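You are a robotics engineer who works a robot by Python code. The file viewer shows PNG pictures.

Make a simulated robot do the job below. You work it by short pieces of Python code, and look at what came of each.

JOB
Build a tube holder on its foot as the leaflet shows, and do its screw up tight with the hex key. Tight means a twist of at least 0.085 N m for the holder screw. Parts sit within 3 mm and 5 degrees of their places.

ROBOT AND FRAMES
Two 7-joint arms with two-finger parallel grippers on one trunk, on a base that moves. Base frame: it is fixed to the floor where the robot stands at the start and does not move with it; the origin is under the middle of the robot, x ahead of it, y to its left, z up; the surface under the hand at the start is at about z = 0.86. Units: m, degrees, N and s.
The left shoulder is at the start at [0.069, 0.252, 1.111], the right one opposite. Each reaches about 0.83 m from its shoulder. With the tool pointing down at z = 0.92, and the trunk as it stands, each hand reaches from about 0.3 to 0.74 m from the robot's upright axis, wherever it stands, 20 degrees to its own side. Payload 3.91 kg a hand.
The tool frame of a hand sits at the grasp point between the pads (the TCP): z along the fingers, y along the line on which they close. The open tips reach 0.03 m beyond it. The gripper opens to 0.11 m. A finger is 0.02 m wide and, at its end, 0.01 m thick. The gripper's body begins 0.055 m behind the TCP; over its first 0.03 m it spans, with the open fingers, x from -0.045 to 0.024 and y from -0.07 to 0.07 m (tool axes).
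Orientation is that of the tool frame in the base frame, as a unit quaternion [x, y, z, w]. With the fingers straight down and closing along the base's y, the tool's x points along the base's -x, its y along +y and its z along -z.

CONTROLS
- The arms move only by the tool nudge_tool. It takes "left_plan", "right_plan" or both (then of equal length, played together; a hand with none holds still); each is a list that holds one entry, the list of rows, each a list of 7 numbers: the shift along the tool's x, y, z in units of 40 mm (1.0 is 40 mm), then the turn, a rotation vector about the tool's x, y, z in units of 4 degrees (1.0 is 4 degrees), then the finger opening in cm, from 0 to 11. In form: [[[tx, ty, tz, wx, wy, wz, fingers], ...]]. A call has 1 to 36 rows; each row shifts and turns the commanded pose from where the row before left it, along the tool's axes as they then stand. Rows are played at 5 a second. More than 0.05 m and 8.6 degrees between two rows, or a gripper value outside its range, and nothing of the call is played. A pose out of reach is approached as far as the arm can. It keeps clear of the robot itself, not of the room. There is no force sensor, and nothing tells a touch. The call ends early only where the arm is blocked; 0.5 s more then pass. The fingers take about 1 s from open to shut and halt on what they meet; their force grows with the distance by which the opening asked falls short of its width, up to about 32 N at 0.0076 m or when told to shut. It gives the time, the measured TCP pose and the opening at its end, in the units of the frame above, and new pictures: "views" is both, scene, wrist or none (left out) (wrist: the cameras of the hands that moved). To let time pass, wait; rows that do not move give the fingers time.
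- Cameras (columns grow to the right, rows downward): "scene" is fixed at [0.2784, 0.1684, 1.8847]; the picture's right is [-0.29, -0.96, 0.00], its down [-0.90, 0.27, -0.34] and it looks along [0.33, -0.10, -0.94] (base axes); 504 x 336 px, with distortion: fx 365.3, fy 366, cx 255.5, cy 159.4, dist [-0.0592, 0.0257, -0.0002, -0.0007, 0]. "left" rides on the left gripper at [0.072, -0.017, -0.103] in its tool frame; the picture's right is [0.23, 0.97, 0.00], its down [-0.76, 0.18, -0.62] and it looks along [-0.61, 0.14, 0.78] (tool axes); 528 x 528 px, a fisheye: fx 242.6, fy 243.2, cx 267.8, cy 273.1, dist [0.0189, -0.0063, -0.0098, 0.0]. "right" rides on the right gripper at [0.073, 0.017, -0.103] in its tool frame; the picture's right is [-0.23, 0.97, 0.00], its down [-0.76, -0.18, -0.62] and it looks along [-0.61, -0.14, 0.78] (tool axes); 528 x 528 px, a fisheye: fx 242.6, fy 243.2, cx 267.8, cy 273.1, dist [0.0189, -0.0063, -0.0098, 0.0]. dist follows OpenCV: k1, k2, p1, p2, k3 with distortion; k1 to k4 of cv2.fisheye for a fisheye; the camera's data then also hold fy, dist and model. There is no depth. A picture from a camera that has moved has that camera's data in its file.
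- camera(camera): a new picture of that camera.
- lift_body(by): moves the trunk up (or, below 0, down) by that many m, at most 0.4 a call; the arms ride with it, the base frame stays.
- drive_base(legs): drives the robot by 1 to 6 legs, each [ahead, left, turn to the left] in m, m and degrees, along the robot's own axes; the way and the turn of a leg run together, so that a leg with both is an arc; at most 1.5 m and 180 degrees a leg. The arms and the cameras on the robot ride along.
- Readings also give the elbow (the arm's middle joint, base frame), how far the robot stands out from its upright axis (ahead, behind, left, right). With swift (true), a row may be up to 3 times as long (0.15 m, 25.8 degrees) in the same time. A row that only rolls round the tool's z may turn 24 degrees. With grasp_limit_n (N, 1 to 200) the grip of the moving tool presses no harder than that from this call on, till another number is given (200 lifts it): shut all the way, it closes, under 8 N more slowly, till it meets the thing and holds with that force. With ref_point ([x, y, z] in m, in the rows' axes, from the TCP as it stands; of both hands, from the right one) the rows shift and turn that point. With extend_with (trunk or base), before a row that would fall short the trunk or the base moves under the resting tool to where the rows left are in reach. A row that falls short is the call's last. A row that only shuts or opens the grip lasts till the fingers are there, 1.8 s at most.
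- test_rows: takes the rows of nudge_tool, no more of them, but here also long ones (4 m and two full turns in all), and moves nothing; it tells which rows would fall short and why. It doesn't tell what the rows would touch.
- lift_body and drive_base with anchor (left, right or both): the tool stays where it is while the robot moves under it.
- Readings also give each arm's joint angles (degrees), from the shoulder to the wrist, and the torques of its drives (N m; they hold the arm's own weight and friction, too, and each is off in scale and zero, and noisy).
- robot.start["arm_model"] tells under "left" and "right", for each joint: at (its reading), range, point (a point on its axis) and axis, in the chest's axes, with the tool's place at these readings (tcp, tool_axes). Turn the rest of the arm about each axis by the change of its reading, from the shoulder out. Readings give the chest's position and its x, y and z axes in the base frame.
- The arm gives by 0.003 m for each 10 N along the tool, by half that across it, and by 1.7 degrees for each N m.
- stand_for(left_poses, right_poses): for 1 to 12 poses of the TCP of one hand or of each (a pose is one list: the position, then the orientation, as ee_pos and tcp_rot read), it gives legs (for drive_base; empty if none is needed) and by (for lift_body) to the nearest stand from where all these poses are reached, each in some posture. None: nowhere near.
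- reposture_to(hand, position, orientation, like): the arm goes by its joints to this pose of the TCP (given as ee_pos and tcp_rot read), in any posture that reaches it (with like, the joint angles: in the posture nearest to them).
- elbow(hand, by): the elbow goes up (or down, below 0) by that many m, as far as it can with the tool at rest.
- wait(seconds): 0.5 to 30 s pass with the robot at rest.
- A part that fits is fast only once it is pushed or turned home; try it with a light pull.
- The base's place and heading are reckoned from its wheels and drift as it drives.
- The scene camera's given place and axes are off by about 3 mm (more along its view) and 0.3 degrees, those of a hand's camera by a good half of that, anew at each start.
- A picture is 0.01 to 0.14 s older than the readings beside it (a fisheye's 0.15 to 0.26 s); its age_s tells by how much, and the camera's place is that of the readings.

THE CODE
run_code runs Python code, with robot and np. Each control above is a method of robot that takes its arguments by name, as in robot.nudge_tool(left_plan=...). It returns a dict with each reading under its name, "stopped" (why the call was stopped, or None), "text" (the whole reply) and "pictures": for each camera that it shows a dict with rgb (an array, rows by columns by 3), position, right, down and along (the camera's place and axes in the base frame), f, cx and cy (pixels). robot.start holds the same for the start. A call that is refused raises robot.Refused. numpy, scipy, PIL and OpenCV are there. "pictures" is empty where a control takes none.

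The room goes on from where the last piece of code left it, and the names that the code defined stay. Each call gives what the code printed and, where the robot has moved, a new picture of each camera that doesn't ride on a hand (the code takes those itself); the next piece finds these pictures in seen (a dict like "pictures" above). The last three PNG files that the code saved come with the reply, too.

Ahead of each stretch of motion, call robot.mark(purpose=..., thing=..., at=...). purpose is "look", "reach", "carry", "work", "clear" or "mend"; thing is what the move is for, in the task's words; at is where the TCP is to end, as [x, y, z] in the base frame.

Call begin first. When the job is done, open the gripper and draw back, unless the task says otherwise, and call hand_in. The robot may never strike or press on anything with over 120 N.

Request:
begin()

```text
The code runs in /workdir/runs/start0.
clock: 0.0
left_ee_pos: [0.518, 0.252, 1.0666]
left_tcp_rot: [-0.001, 1.0, -0.001, -0.001]
left_gripper_width: 0.1099
left_joint angles: [121.1, 43.6, -67.3, 96.3, 94.5, -113.8, 54.1]
left_joint torques: [12.06, -0.14, 10.6, -0.68, 0.1, 0.05, -0.09]
left_elbow: [0.3275, 0.4634, 1.1325]
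right_ee_pos: [0.4116, -0.1331, 1.1376]
right_tcp_rot: [0.001, 1.0, 0.0, 0.0]
right_gripper_width: 0.1098
right_joint angles: [131.4, 31.4, -65.2, 108.7, -68.1, 115.2, -95.4]
right_joint torques: [18.66, -0.51, 9.85, -2.2, 0.13, 0.08, -0.08]
right_elbow: [0.3558, -0.4032, 1.1853]
trunk travel left (down, up): [-0.375, 0.139]
robot x, y, heading: [-0.0018, 0.0027, -0.0]
stands out: [0.569, 0.3, 0.539, 0.475]
chest position: [0.0516, -0.0003, 1.1211]
chest axes: [[0.8749, 0.0, -0.4843], [0.0, 1.0, 0.0], [0.4843, 0.0, 0.8749]]
at 0 s; pictures: scene
```

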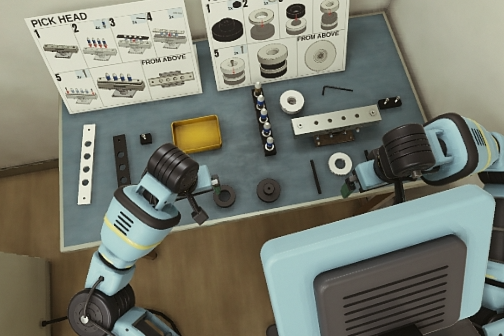

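```python
from PIL import Image
import cv2, json
print(robot.start.keys())
print(robot.start['text'])
for k,v in robot.start['pictures'].items(): print(k,{a:(b if a!='rgb' else b.shape) for a,b in v.items()})
print(robot.start['arm_model'])
def save(p,name,s=2):
    im=Image.fromarray(p['rgb']); im=im.resize((im.width*s,im.height*s),Image.LANCZOS); im.save(name)
P={}
for c in ['scene','left','right']:
    r=robot.camera(camera=c); P[c]=r['pictures'][c]
    print({a:(b if a!='rgb' else b.shape) for a,b in P[c].items()})
    save(P[c],c+'.png',3 if c=='scene' else 2)
```

```text
dict_keys(['stopped', 'text', 'clock', 'left_ee_pos', 'left_tcp_rot', 'left_gripper_width', 'left_joint angles', 'left_joint torques', 'left_elbow', 'right_ee_pos', 'right_tcp_rot', 'right_gripper_width', 'right_joint angles', 'right_joint torques', 'right_elbow', 'trunk travel left (down, up)', 'robot x, y, heading', 'stands out', 'chest position', 'chest axes', 'pictures', 'arm_model'])
clock: 0.0
left_ee_pos: [0.518, 0.252, 1.0666]
left_tcp_rot: [-0.001, 1.0, -0.001, -0.001]
left_gripper_width: 0.1099
left_joint angles: [121.1, 43.6, -67.3, 96.3, 94.5, -113.8, 54.1]
left_joint torques: [12.06, -0.14, 10.6, -0.68, 0.1, 0.05, -0.09]
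left_elbow: [0.3275, 0.4634, 1.1325]
right_ee_pos: [0.4116, -0.1331, 1.1376]
right_tcp_rot: [0.001, 1.0, 0.0, 0.0]
right_gripper_width: 0.1098
right_joint angles: [131.4, 31.4, -65.2, 108.7, -68.1, 115.2, -95.4]
right_joint torques: [18.66, -0.51, 9.85, -2.2, 0.13, 0.08, -0.08]
right_elbow: [0.3558, -0.4032, 1.1853]
trunk travel left (down, up): [-0.375, 0.139]
robot x, y, heading: [-0.0018, 0.0027, -0.0]
stands out: [0.569, 0.3, 0.539, 0.475]
chest position: [0.0516, -0.0003, 1.1211]
chest axes: [[0.8749, 0.0, -0.4843], [0.0, 1.0, 0.0], [0.4843, 0.0, 0.8749]]
scene {'position': array([0.2784, 0.1684, 1.8847]), 'right': array([-0.2851, -0.9585,  0.    ]), 'down': array([-0.9017,  0.2683, -0.339 ]), 'along': array([ 0.325 , -0.0967, -0.9408]), 'f': 365.3, 'cx': 255.5, 'cy': 159.4, 'fy': 366.0, 'dist': array([-0.0592,  0.0257, -0.0002, -0.0007,  0.    ]), 'model': 'radial', 'age_s': 0.123, 'rgb': (336, 504, 3)}
right {'position': array([ 0.3389, -0.1152,  1.2406]), 'right': array([2.291e-01, 9.734e-01, 3.000e-04]), 'down': array([ 0.7611, -0.1793,  0.6234]), 'along': array([ 0.6068, -0.1426, -0.7819]), 'f': 242.6, 'cx': 267.8, 'cy': 273.1, 'fy': 243.2, 'dist': array([ 0.0189, -0.0063, -0.0098,  0.    ]), 'model': 'fisheye', 'age_s': 0.189, 'rgb': (528, 528, 3)}
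left {'position': array([0.4437, 0.2351, 1.1699]), 'right': array([-2.280e-01,  9.736e-01,  2.000e-04]), 'down': array([0.7611, 0.1782, 0.6236]), 'along': array([ 0.6072,  0.1423, -0.7817]), 'f': 242.6, 'cx': 267.8, 'cy': 273.1, 'fy': 243.2, 'dist': array([ 0.0189, -0.0063, -0.0098,  0.    ]), 'model': 'fisheye', 'age_s': 0.169, 'rgb': (528, 528, 3)}
{'left': {'at': [121.08, 43.57, -67.29, 96.34, 94.52, -113.81, 54.07], 'range': [[-66.0, 170.0], [-23.0, 147.0], [-147.0, 147.0], [2.0, 144.0], [-164.0, 164.0], [-115.0, 115.0], [-172.0, 172.0]], 'point': [[0.02, 0.182, 0.0], [0.02, 0.252, 0.0], [0.082, 0.3208, 0.0373], [0.2369, 0.4613, 0.1442], [0.2835, 0.4069, 0.2179], [0.3409, 0.2522, 0.346], [0.3675, 0.2522, 0.2979]], 'axis': [[0.0, -1.0, 0.0], [-0.5162, 0.0, 0.8565], [-0.6206, -0.6892, -0.374], [0.7041, -0.2797, -0.6527], [-0.2746, 0.7404, -0.6135], [-0.7083, -0.5872, -0.3917], [-0.4841, 0.0003, 0.875]], 'slides': [False, False, False, False, False, False, False], 'tcp': [0.4329, 0.2521, 0.1798], 'tool_axes': [[-0.875, -0.0005, -0.4841], [-0.0003, 1.0, -0.0005], [0.4841, -0.0003, -0.875]]}, 'right': {'at': [131.37, 31.45, -65.21, 108.66, -68.1, 115.16, -95.41], 'range': [[-66.0, 170.0], [-23.0, 147.0], [-147.0, 147.0], [2.0, 144.0], [-164.0, 164.0], [-115.0, 115.0], [-172.0, 172.0]], 'point': [[0.02, -0.182, 0.0], [0.02, -0.252, 0.0], [0.0839, -0.3041, 0.0563], [0.2354, -0.4024, 0.2065], [0.2415, -0.3212, 0.2693], [0.2142, -0.1331, 0.3558], [0.2409, -0.1331, 0.3077]], 'axis': [[0.0, -1.0, 0.0], [0.6609, 0.0, -0.7505], [0.6402, -0.5217, 0.5638], [-0.7642, -0.3577, 0.5367], [-0.1306, 0.9007, 0.4143], [-0.8711, 0.0953, -0.4818], [0.484, 0.0006, -0.875]], 'slides': [False, False, False, False, False, False, False], 'tcp': [0.3062, -0.133, 0.1895], 'tool_axes': [[-0.875, 0.001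, -0.484], [0.0005, 1.0, 0.001], [0.484, 0.0006, -0.875]]}}
{'position': array([0.2784, 0.1684, 1.8847]), 'right': array([-0.2851, -0.9585,  0.    ]), 'down': array([-0.9017,  0.2683, -0.339 ]), 'along': array([ 0.325 , -0.0967, -0.9408]), 'f': 365.3, 'cx': 255.5, 'cy': 159.4, 'fy': 366.0, 'dist': array([-0.0592,  0.0257, -0.0002, -0.0007,  0.    ]), 'model': 'radial', 'age_s': 0.123, 'rgb': (336, 504, 3)}
{'position': array([0.4437, 0.2351, 1.1699]), 'right': array([-2.280e-01,  9.736e-01,  2.000e-04]), 'down': array([0.7611, 0.1782, 0.6236]), 'along': array([ 0.6072,  0.1423, -0.7817]), 'f': 242.6, 'cx': 267.8, 'cy': 273.1, 'fy': 243.2, 'dist': array([ 0.0189, -0.0063, -0.0098,  0.    ]), 'model': 'fisheye', 'age_s': 0.169, 'rgb': (528, 528, 3)}
{'position': array([ 0.3389, -0.1152,  1.2406]), 'right': array([2.291e-01, 9.734e-01, 3.000e-04]), 'down': array([ 0.7611, -0.1793,  0.6234]), 'along': array([ 0.6068, -0.1426, -0.7819]), 'f': 242.6, 'cx': 267.8, 'cy': 273.1, 'fy': 243.2, 'dist': array([ 0.0189, -0.0063, -0.0098,  0.    ]), 'model': 'fisheye', 'age_s': 0.189, 'rgb': (528, 528, 3)}
at 0 s; pictures: scene.png, left.png, right.png
```

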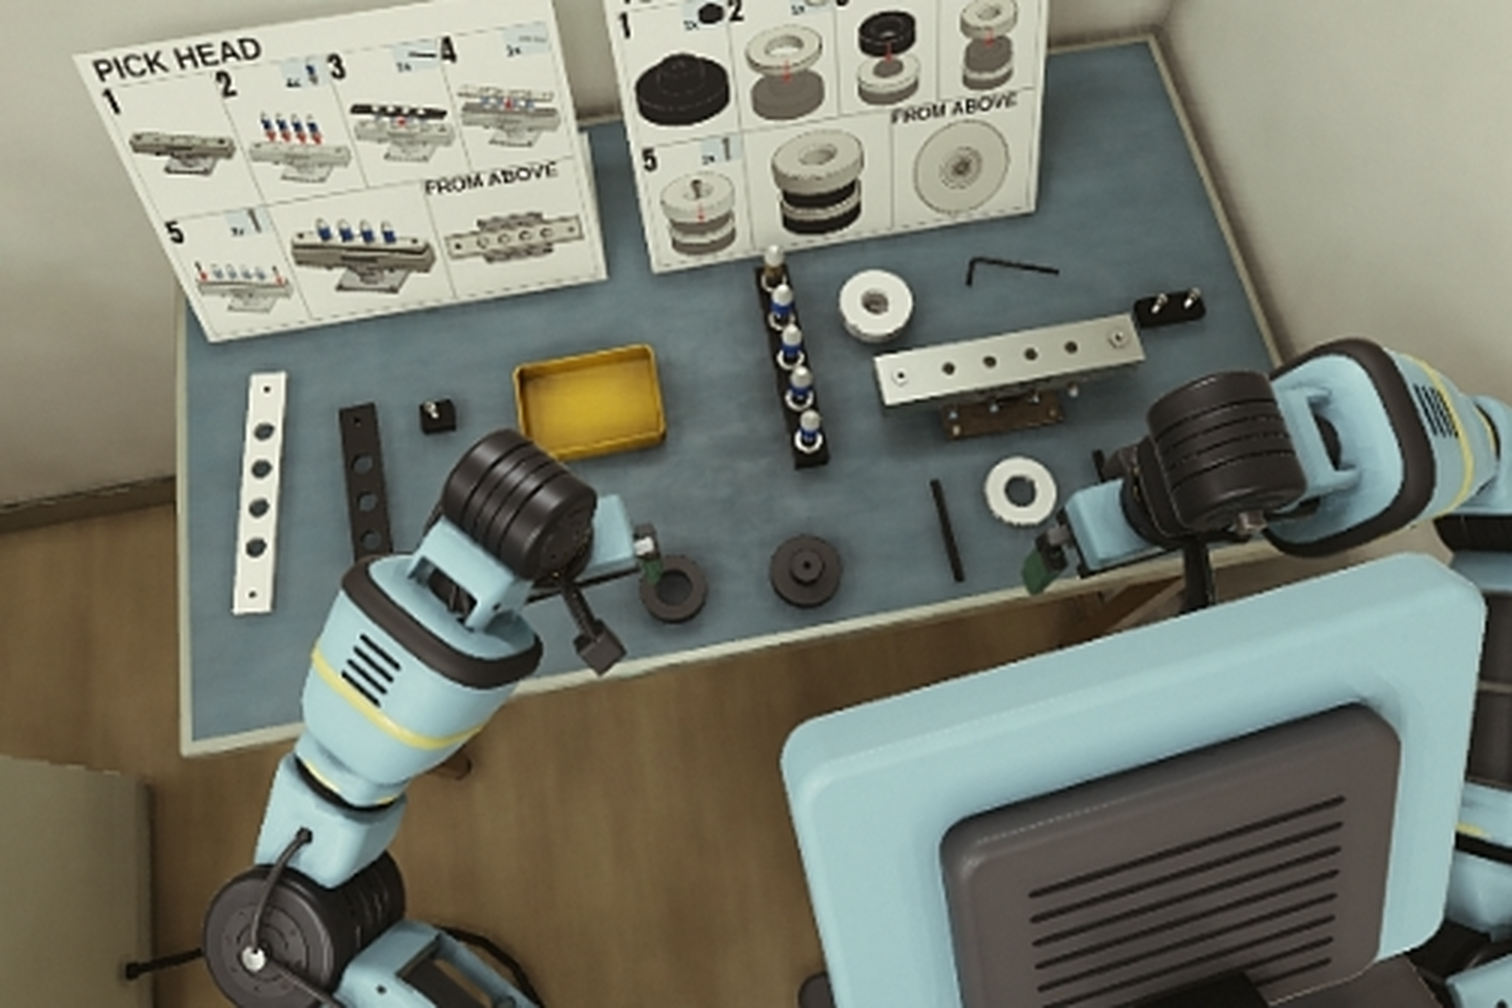

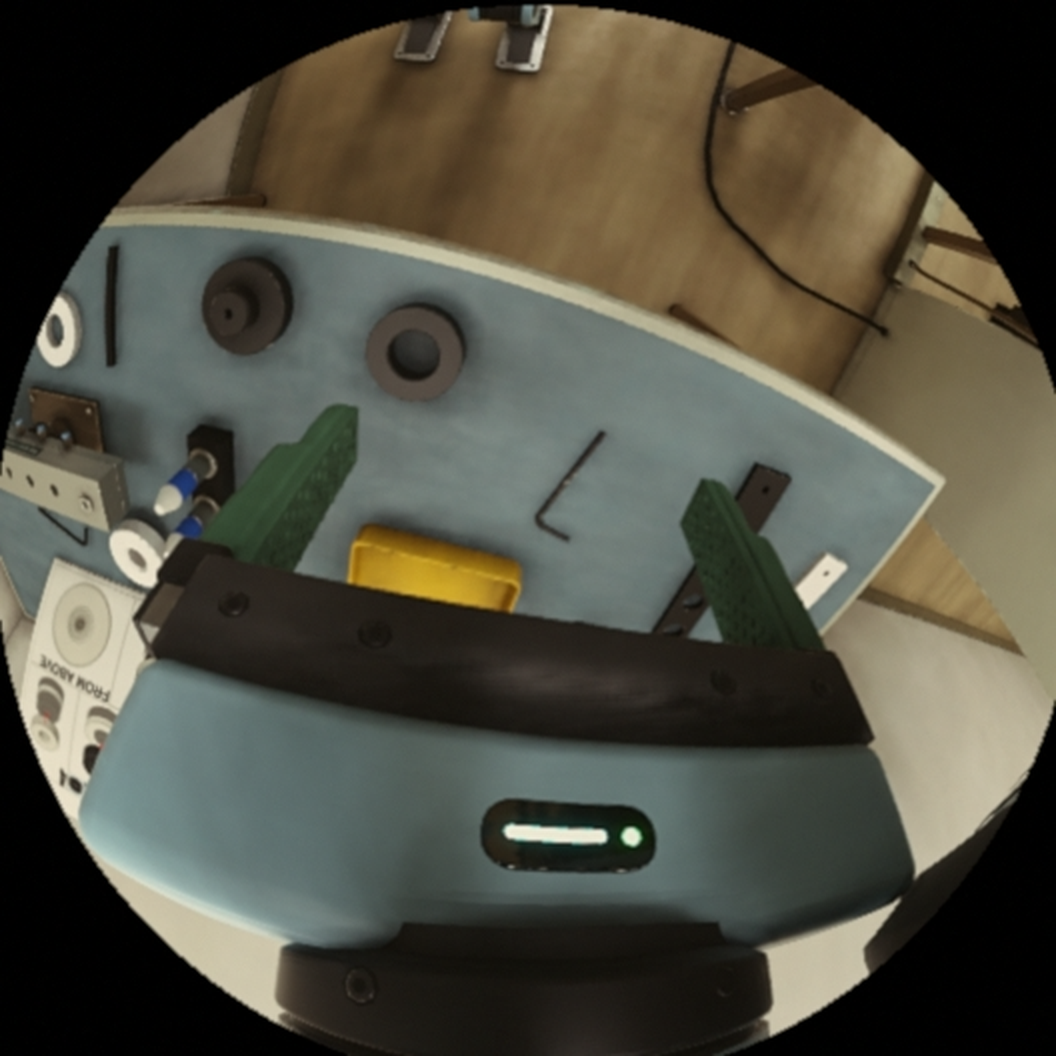

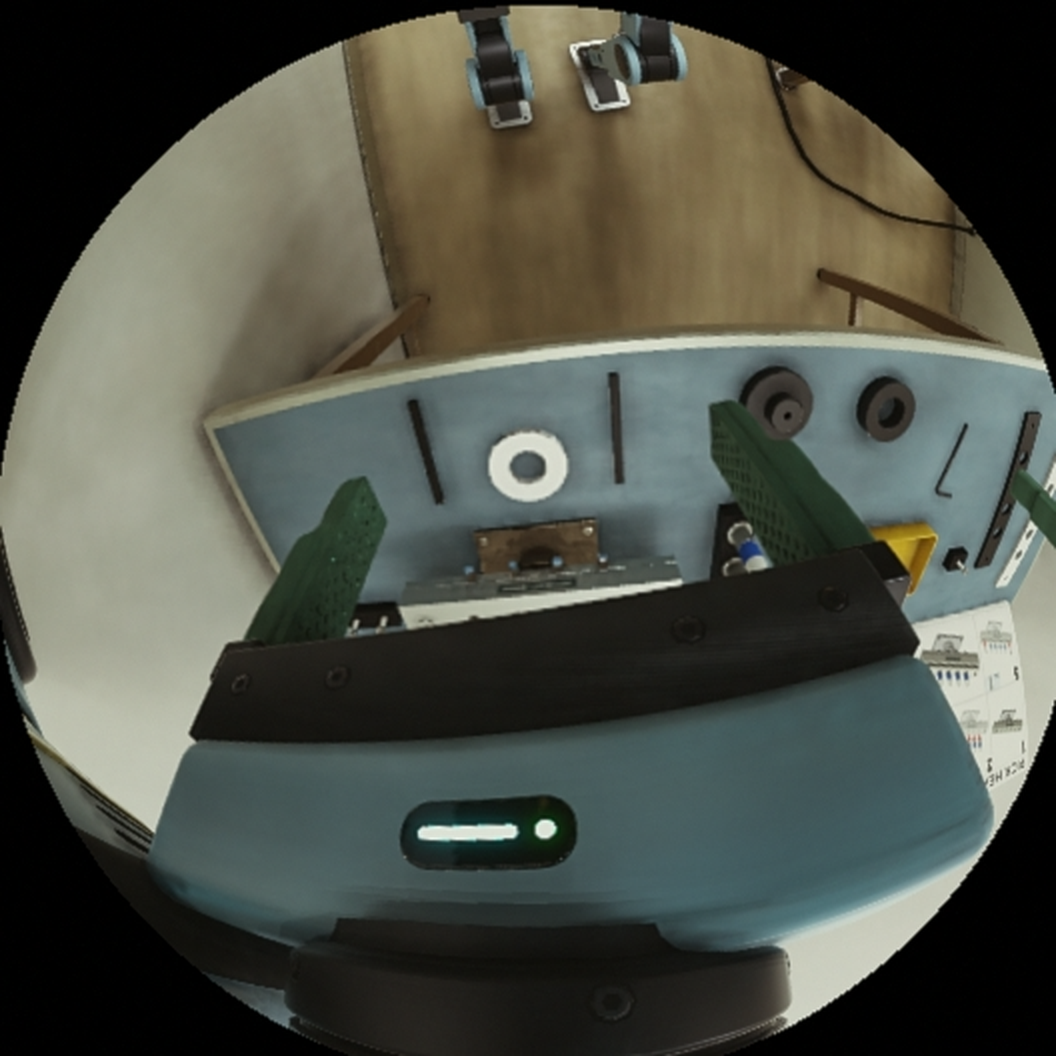

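```python
def avg(cam,n=8):
    ims=[]
    for i in range(n):
        p=robot.camera(camera=cam)['pictures'][cam]; ims.append(p['rgb'].astype(float))
    p=dict(p); p['rgb']=np.clip(np.mean(ims,0),0,255).round().astype(np.uint8); return p
def crop(p,box,name,s=6):
    im=Image.fromarray(p['rgb']).crop(box); im=im.resize((im.width*s,im.height*s),Image.BICUBIC); im.save(name)
S0=avg('scene',12); L0=avg('left',8); R0=avg('right',8)
crop(S0,(195,0,360,100),'a.png',9)
crop(S0,(130,80,410,220),'b.png',6)
print(robot.camera(camera='scene')['clock'])
```

```text
Traceback (most recent call last):
  File "code2", line 12, in <module>
    print(robot.camera(camera='scene')['clock'])
          ~~~~~~~~~~~~~~~~~~~~~~~~~~~~^^^^^^^^^
KeyError: 'clock'
at 0 s; pictures: a.png, b.png
```

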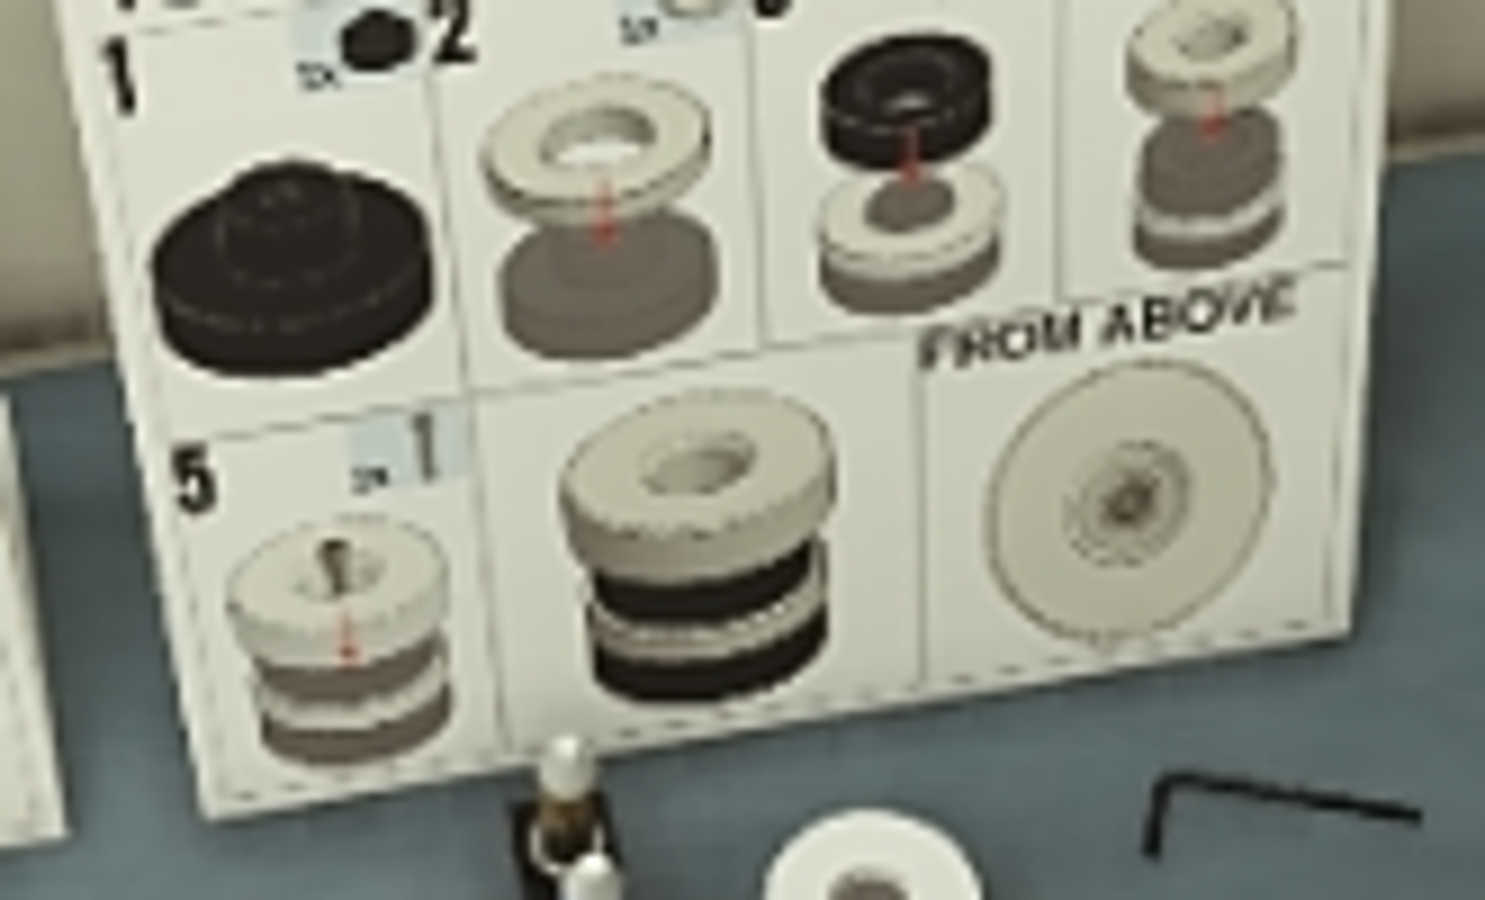

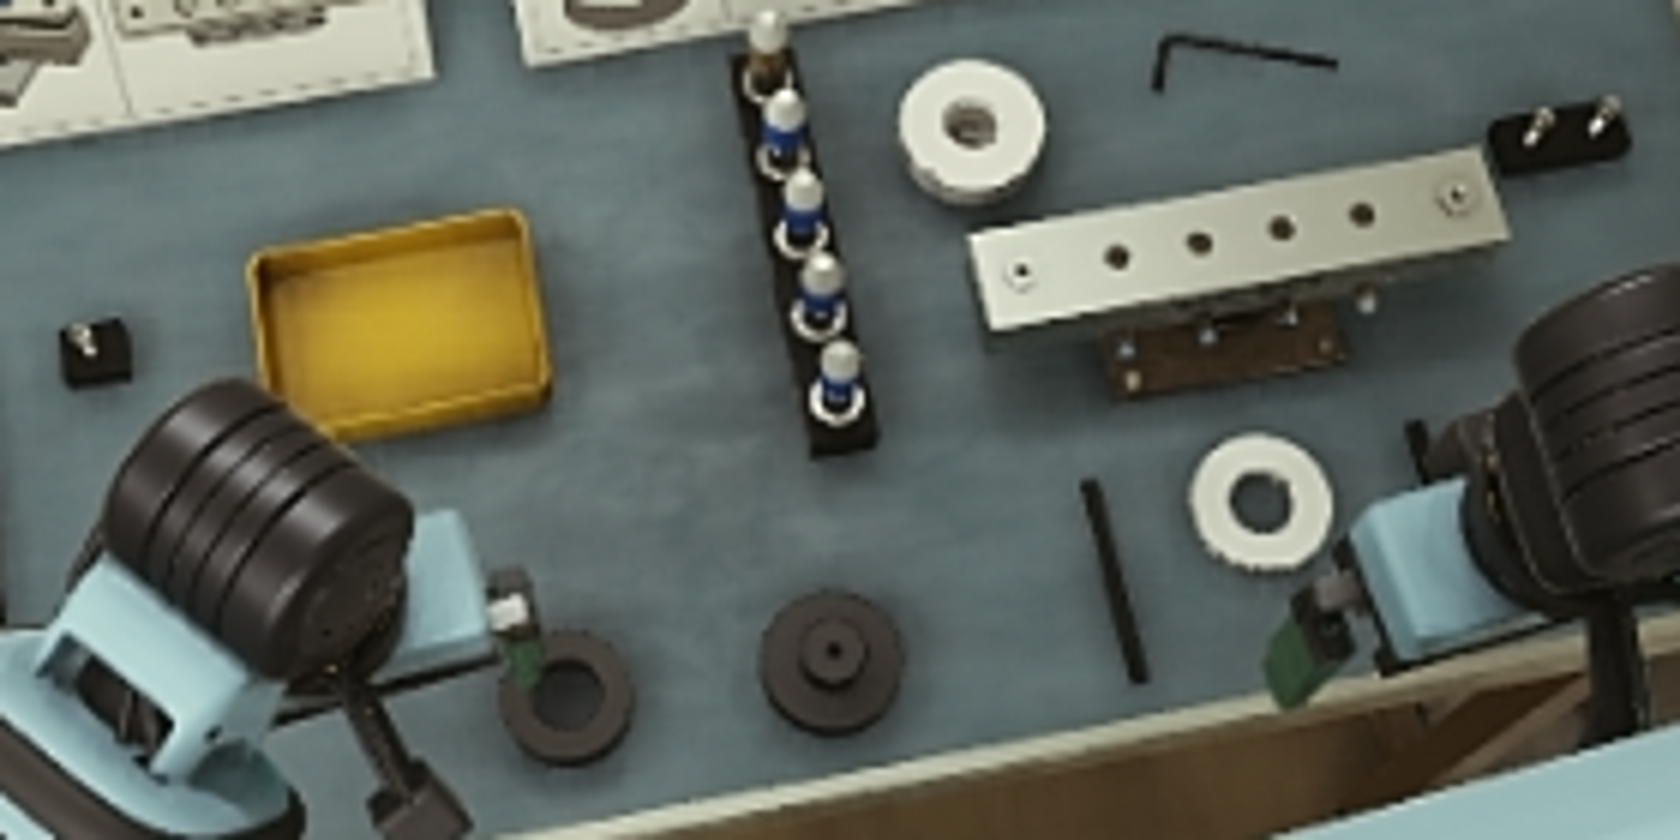

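```python
from scipy.spatial.transform import Rotation as Rot
def Kof(p): return np.array([[p['f'],0,p['cx']],[0,p['fy'],p['cy']],[0,0,1.]])
def Rof(p):
    M=np.array([p['right'],p['down'],p['along']],float).T
    U,_,Vt=np.linalg.svd(M); return U@Vt
def rays(p,uv):
    uv=np.array(uv,float).reshape(-1,1,2)
    if p['model']=='fisheye':
        x=(uv[:,0,0]-p['cx'])/p['f']; y=(uv[:,0,1]-p['cy'])/p['fy']
        td=np.hypot(x,y); t=td.copy(); k=p['dist']
        for i in range(20):
            f=t*(1+k[0]*t**2+k[1]*t**4+k[2]*t**6+k[3]*t**8)-td
            df=1+3*k[0]*t**2+5*k[1]*t**4+7*k[2]*t**6+9*k[3]*t**8
            t=t-f/df
        s=np.sin(t)/np.maximum(td,1e-9)
        d=np.c_[x*s,y*s,np.cos(t)]
    else:
        n=cv2.undistortPoints(uv,Kof(p),np.array(p['dist'])).reshape(-1,2)
        d=np.c_[n,np.ones(len(n))]; d/=np.linalg.norm(d,axis=1)[:,None]
    return d@Rof(p).T
def proj(p,X):
    X=np.array(X,float).reshape(-1,3); c=(X-p['position'])@Rof(p)
    if p['model']=='fisheye':
        r=np.hypot(c[:,0],c[:,1]); t=np.arctan2(r,c[:,2]); k=p['dist']
        td=t*(1+k[0]*t**2+k[1]*t**4+k[2]*t**6+k[3]*t**8); s=td/np.maximum(r,1e-12)
        return np.c_[p['f']*c[:,0]*s+p['cx'],p['fy']*c[:,1]*s+p['cy']]
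    uv,_=cv2.projectPoints(c,np.zeros(3),np.zeros(3),Kof(p),np.array(p['dist'])); return uv.reshape(-1,2)
def onz(p,uv,z):
    d=rays(p,uv); o=np.array(p['position']); return o+d*((z-o[2])/d[:,2])[:,None]
def tri(obs):
    A=np.zeros((3,3)); b=np.zeros(3); L=[]
    for p,uv in obs:
        d=rays(p,uv)[0]; o=np.array(p['position']); M=np.eye(3)-np.outer(d,d); A+=M; b+=M@o; L.append((M,o))
    X=np.linalg.solve(A,b); return X,[round(1000*np.linalg.norm(M@(X-o)),1) for M,o in L]
def ortho(p,x0,x1,y0,y1,z,res=0.0005):
    xs=np.arange(x1,x0,-res); ys=np.arange(y1,y0,-res)
    XX,YY=np.meshgrid(xs,ys,indexing='ij'); uv=proj(p,np.c_[XX.ravel(),YY.ravel(),np.full(XX.size,z)]).astype(np.float32)
    return cv2.remap(p['rgb'],uv[:,0].reshape(XX.shape),uv[:,1].reshape(XX.shape),cv2.INTER_CUBIC)
def view(p,target,fov=30,n=900,up=(0,0,1)):
    o=np.array(p['position']); a=np.array(target)-o; a/=np.linalg.norm(a)
    r=np.cross(a,up); r/=np.linalg.norm(r); d=np.cross(a,r)
    g=np.linspace(-1,1,n)*np.tan(np.radians(fov/2)); U,V=np.meshgrid(g,g)
    X=o+a+U.reshape(-1,1)*r+V.reshape(-1,1)*d
    uv=proj(p,X).astype(np.float32)
    return cv2.remap(p['rgb'],uv[:,0].reshape(n,n),uv[:,1].reshape(n,n),cv2.INTER_CUBIC)
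np.set_printoptions(precision=4,suppress=True)
crop(L0,(0,100,330,320),'a.png',5)
crop(R0,(180,150,528,320),'b.png',5)
Image.fromarray(ortho(S0,0.35,0.95,-0.45,0.65,0.86,0.0007)).save('c.png')
```

```text
at 0 s; pictures: a.png, b.png, c.png
```

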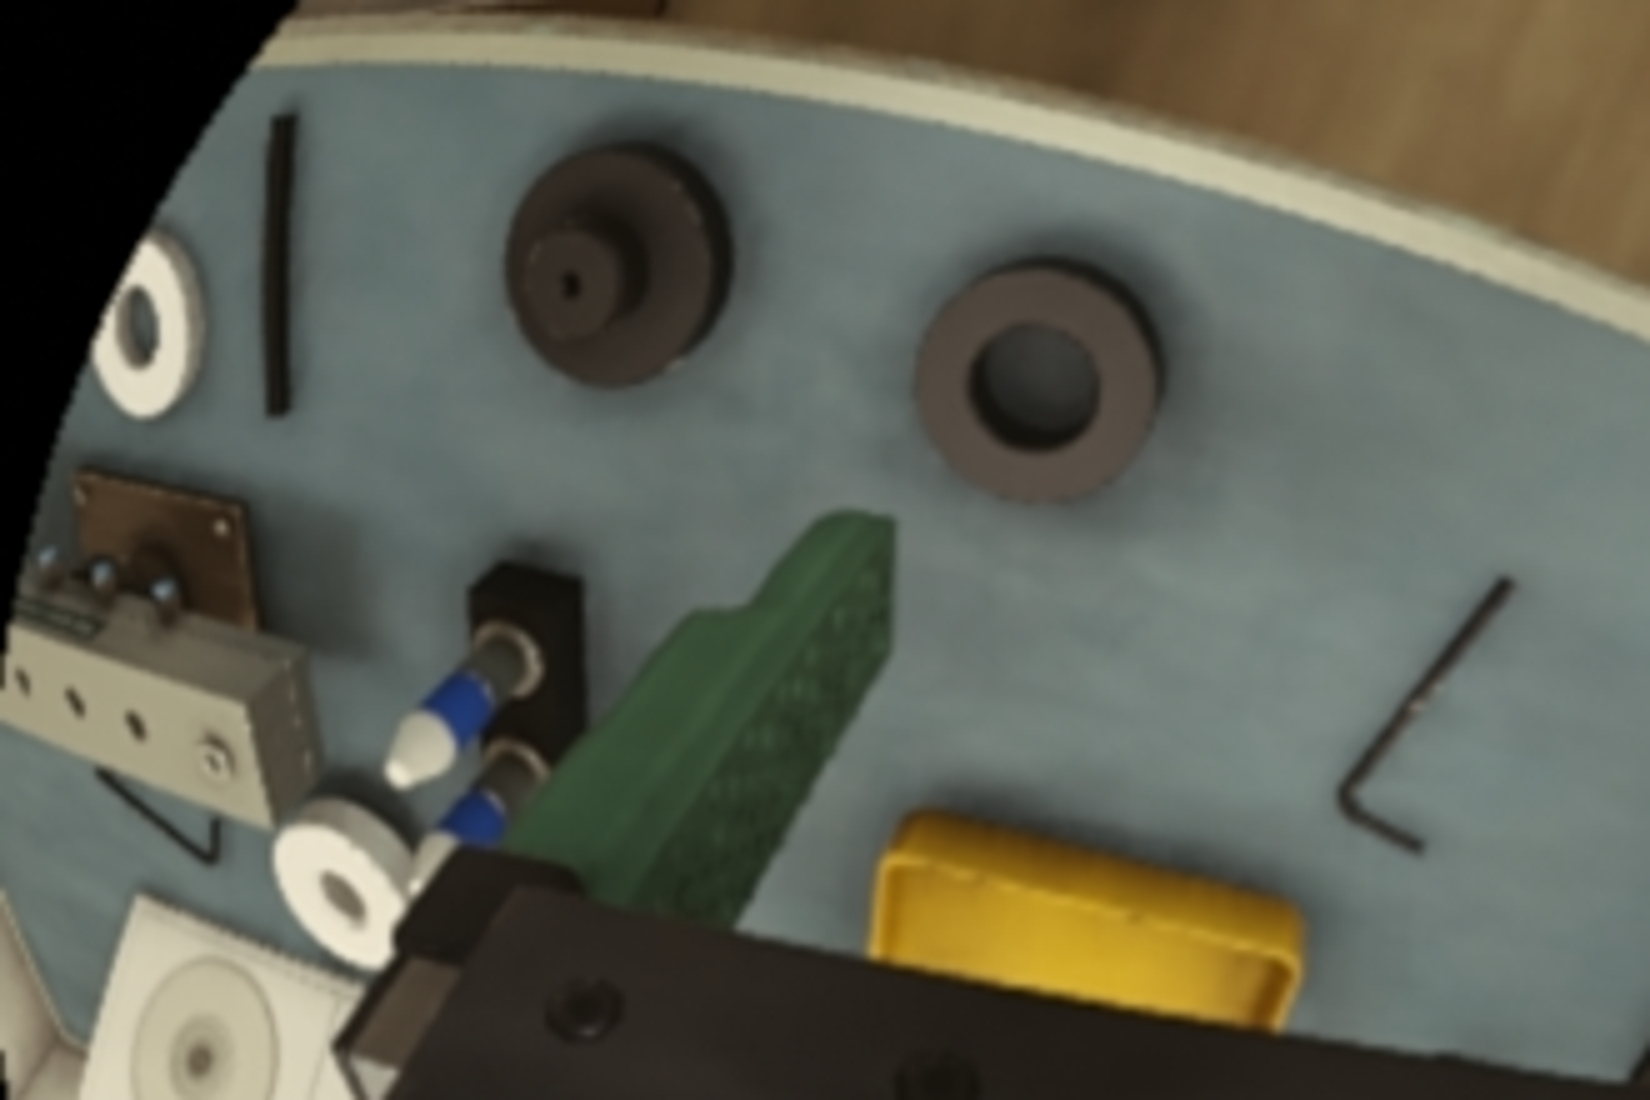

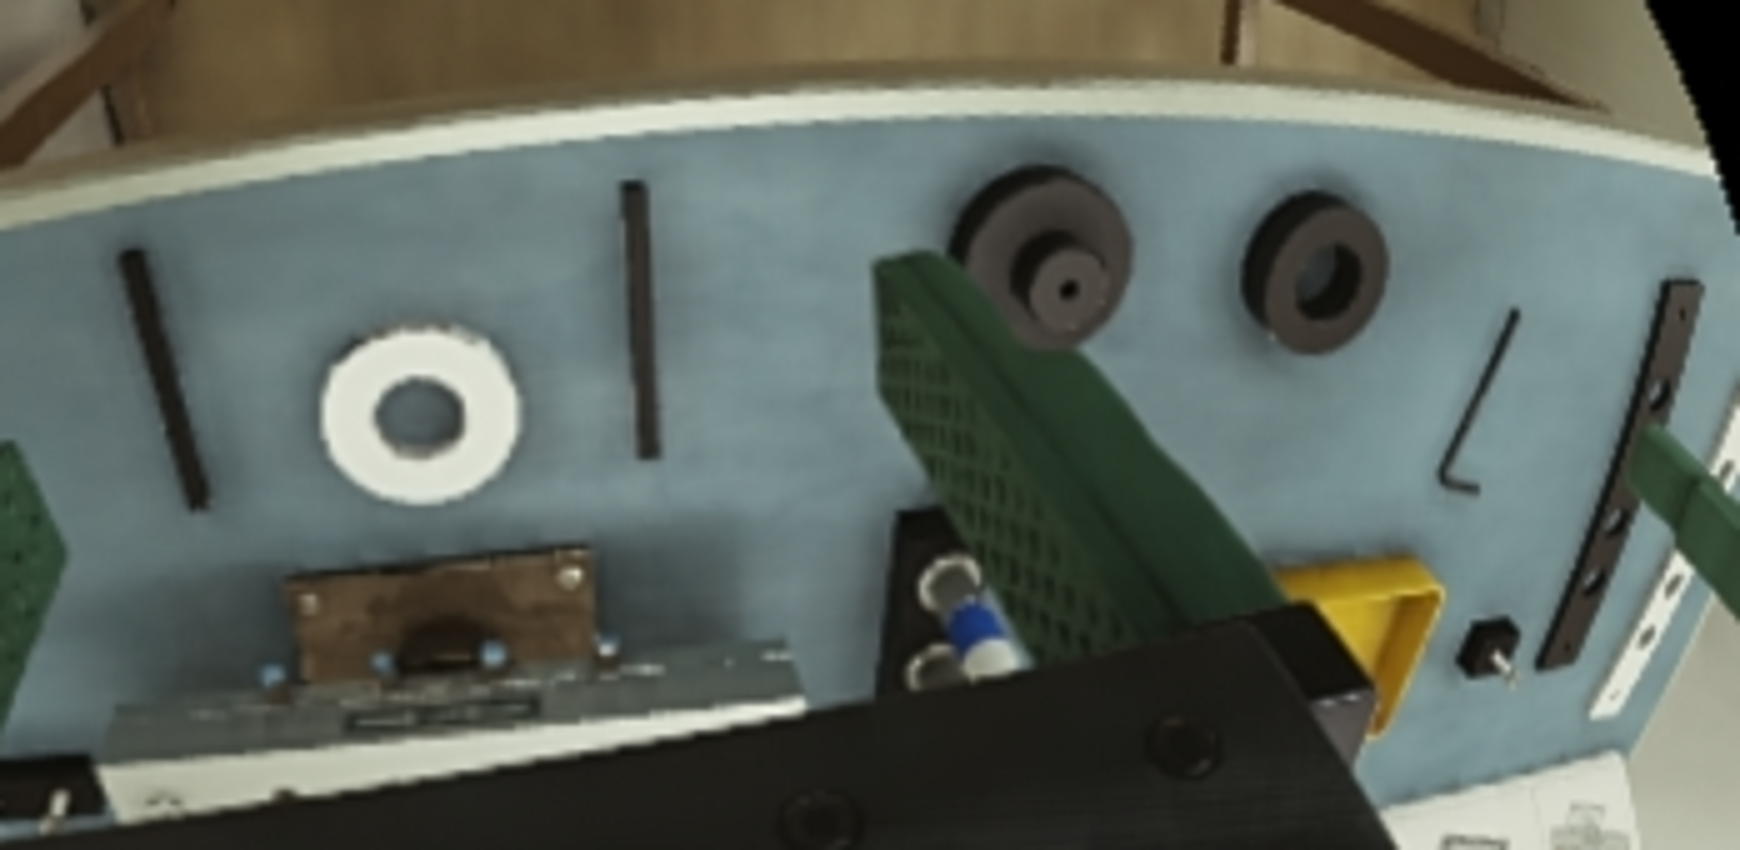

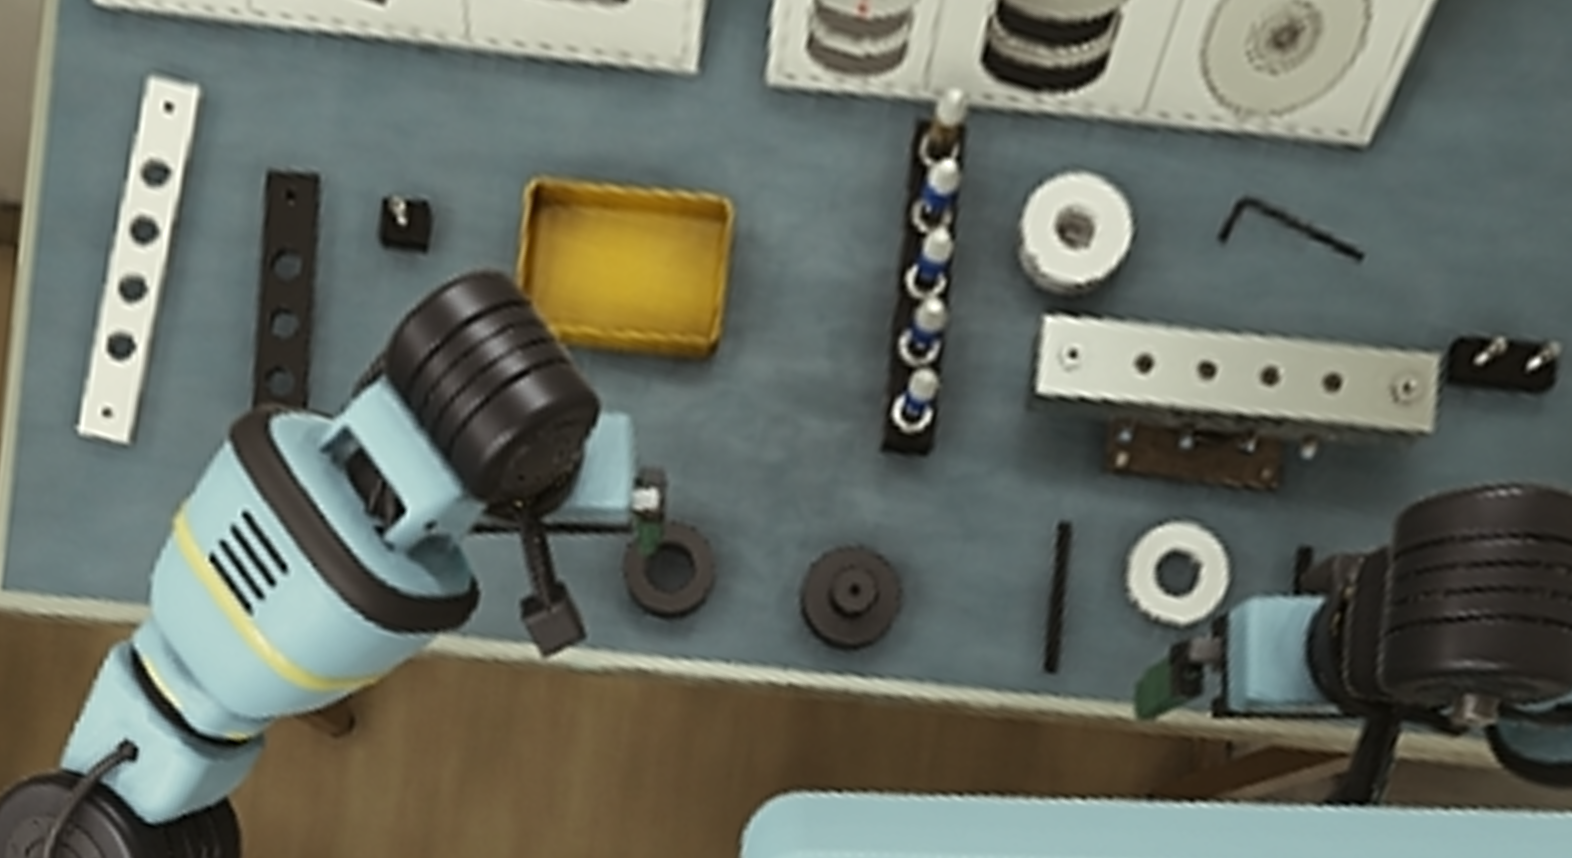

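```python
def c2(xy,o,s): return (o[0]+(xy[0]+.5)/s-.5,o[1]+(xy[1]+.5)/s-.5)
s_=lambda *xy:(S0,c2(xy,(130,80),6)); l_=lambda *xy:(L0,c2(xy,(0,100),5)); r_=lambda *xy:(R0,c2(xy,(180,150),5))
print('foot hole',tri([s_(833,651),l_(571,285),r_(1068,289)]),tri([l_(571,285),r_(1068,289)]))
print('black ring top',tri([s_(567,692),l_(1035,385),r_(1328,282)]),tri([l_(1035,385),r_(1328,282)]))
print('white ring top',tri([s_(1262,502),l_(138,327),r_(419,418)]),tri([l_(138,327),r_(419,418)]))
print('cap top',tri([s_(970,124),l_(343,897)]))
print('key tip long',tri([l_(1509,580),r_(1515,311)]))
print('key tip short',tri([l_(1422,850),r_(1477,490)]))
print('key corner',tri([l_(1345,802),r_(1443,478)]))
print('screw head',tri([s_(78,335),r_(1512,678)]))
print('key2',tri([s_(1170,40),l_(211,860)]),tri([s_(1337,65),l_(98,772)]),tri([s_(1158,90),l_(215,820)]))
print('bar end',tri([s_(1138,682),l_(285,116),r_(633,183)]),tri([s_(1090,482),l_(277,412),r_(648,457)]))
Image.fromarray(view(R0,[0.79,0.363,0.88],10)).save('a.png')
Image.fromarray(view(S0,[0.79,0.363,0.88],5,up=(1,0,0))).save('b.png')
Image.fromarray(view(S0,[0.78,-0.10,0.88],7,up=(1,0,0))).save('c.png')
```

```text
foot hole (array([0.5244, 0.056 , 0.8919]), [np.float64(4.5), np.float64(2.1), np.float64(2.5)]) (array([0.5218, 0.056 , 0.8924]), [np.float64(0.4), np.float64(0.4)])
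black ring top (array([0.5432, 0.1806, 0.8774]), [np.float64(5.9), np.float64(3.5), np.float64(2.7)]) (array([0.5395, 0.18  , 0.8786]), [np.float64(0.2), np.float64(0.2)])
white ring top (array([ 0.5435, -0.1718,  0.8654]), [np.float64(3.9), np.float64(1.8), np.float64(2.5)]) (array([ 0.541 , -0.1706,  0.8664]), [np.float64(0.5), np.float64(0.5)])
cap top (array([ 0.7757, -0.098 ,  0.8837]), [np.float64(3.6), np.float64(3.6)])
key tip long (array([0.5725, 0.3131, 0.8632]), [np.float64(0.4), np.float64(0.4)])
key tip short (array([0.668 , 0.3141, 0.8649]), [np.float64(0.2), np.float64(0.2)])
key corner (array([0.6559, 0.2859, 0.8649]), [np.float64(0.6), np.float64(0.6)])
screw head (array([0.7878, 0.3689, 0.8888]), [np.float64(3.5), np.float64(3.5)])
key2 (array([ 0.8077, -0.225 ,  0.8561]), [np.float64(3.3), np.float64(3.3)]) (array([ 0.7692, -0.3057,  0.8561]), [np.float64(1.9), np.float64(1.9)]) (array([ 0.7801, -0.2079,  0.8567]), [np.float64(3.6), np.float64(3.6)])
bar end (array([ 0.4755, -0.0832,  0.8625]), [np.float64(4.1), np.float64(1.3), np.float64(2.8)]) (array([ 0.5783, -0.0944,  0.8628]), [np.float64(4.0), np.float64(2.6), np.float64(1.8)])
at 0 s; pictures: a.png, b.png, c.png
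```

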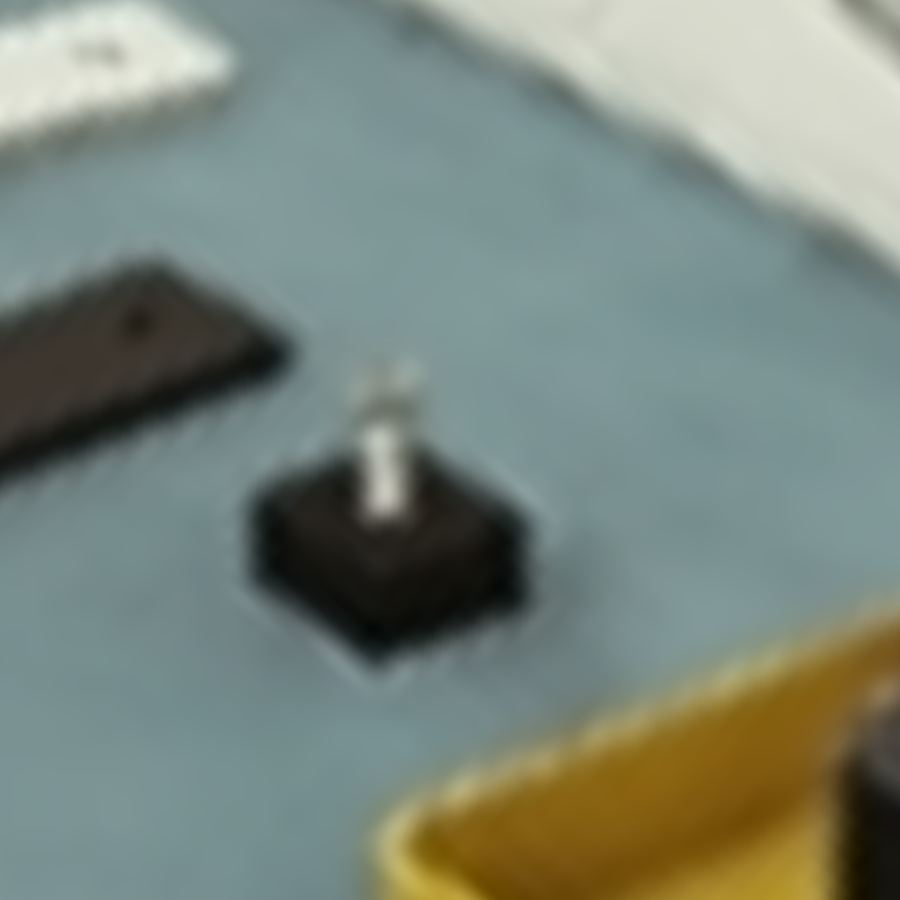

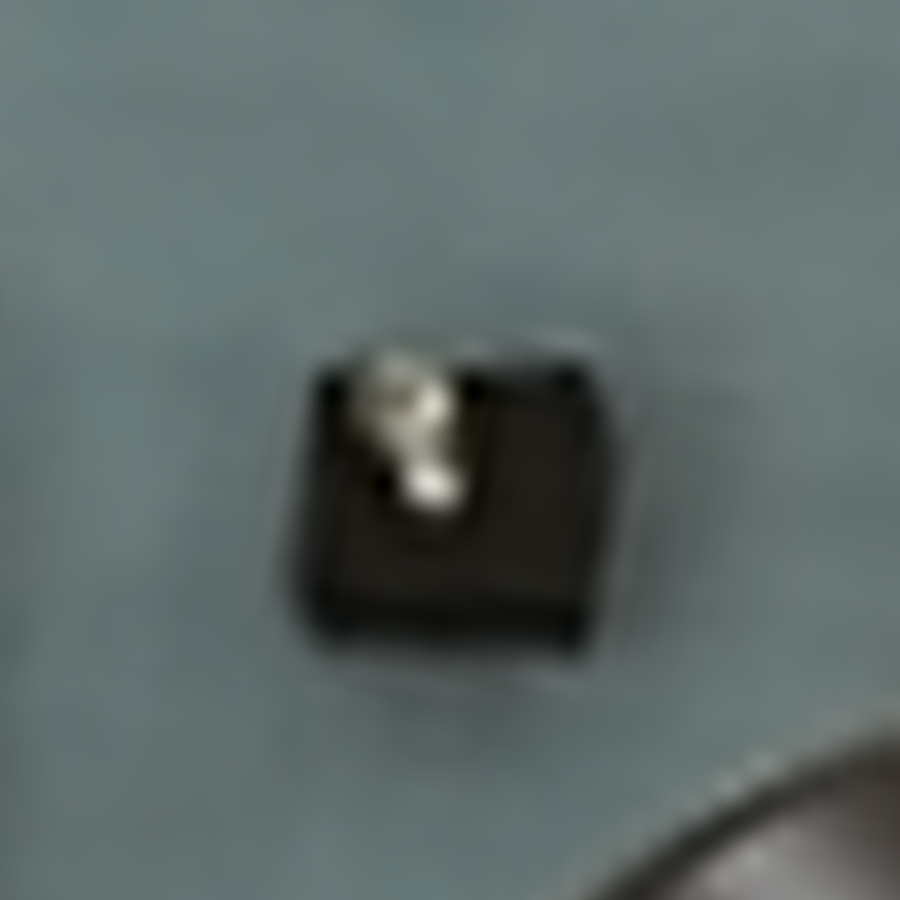

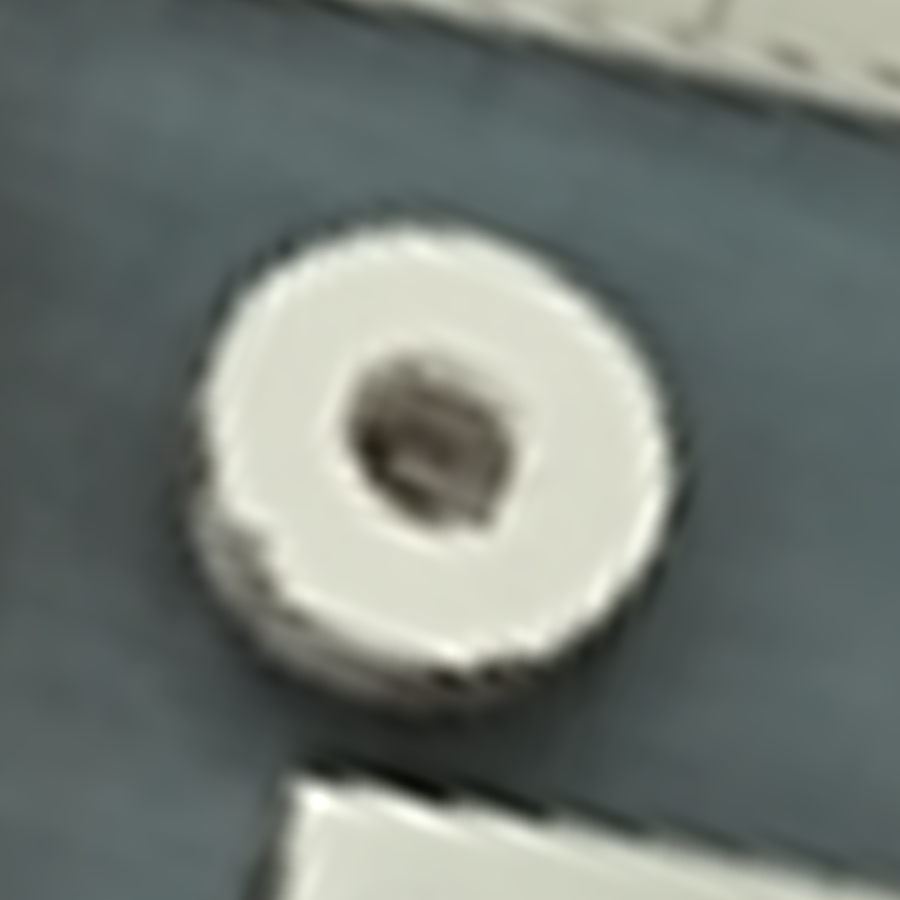

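```python
a=view(L0,[0.775,-0.098,0.875],16,700); b=view(L0,[0.522,0.056,0.875],18,700)
c=view(R0,[0.54,0.18,0.87],12,700); d=view(L0,[0.541,-0.171,0.865],12,700)
Image.fromarray(np.vstack([np.hstack([a,b]),np.hstack([c,d])])).save('a.png')
Image.fromarray(view(L0,[0.95,-0.10,0.98],40,900)).save('b.png')
Q=[0,1,0,0]
print(robot.stand_for(left_poses=[[0.54,0.18,0.89]+Q,[0.522,0.056,0.90]+Q,[0.788,0.369,0.91]+Q,[0.62,0.30,0.89]+Q],right_poses=[[0.541,-0.171,0.89]+Q,[0.522,0.056,0.90]+Q,[0.776,-0.098,0.89]+Q,[0.522,0.056,1.02]+Q]))
print(robot.stand_for(right_poses=[[0.776,-0.098,0.89]+Q]))
print(robot.stand_for(left_poses=[[0.788,0.369,0.91]+Q]))
```

```text
{'stopped': None, 'text': 'legs: [[0.225, 0.0, 0.0]]\nby: 0.0', 'legs': [[0.225, 0.0, 0.0]], 'by': 0.0, 'pictures': {}}
{'stopped': None, 'text': 'legs: [[0.225, 0.0, 0.0]]\nby: 0.0', 'legs': [[0.225, 0.0, 0.0]], 'by': 0.0, 'pictures': {}}
{'stopped': None, 'text': 'legs: [[0.225, 0.0, 0.0]]\nby: 0.0', 'legs': [[0.225, 0.0, 0.0]], 'by': 0.0, 'pictures': {}}
at 0 s; pictures: scene, a.png, b.png
```

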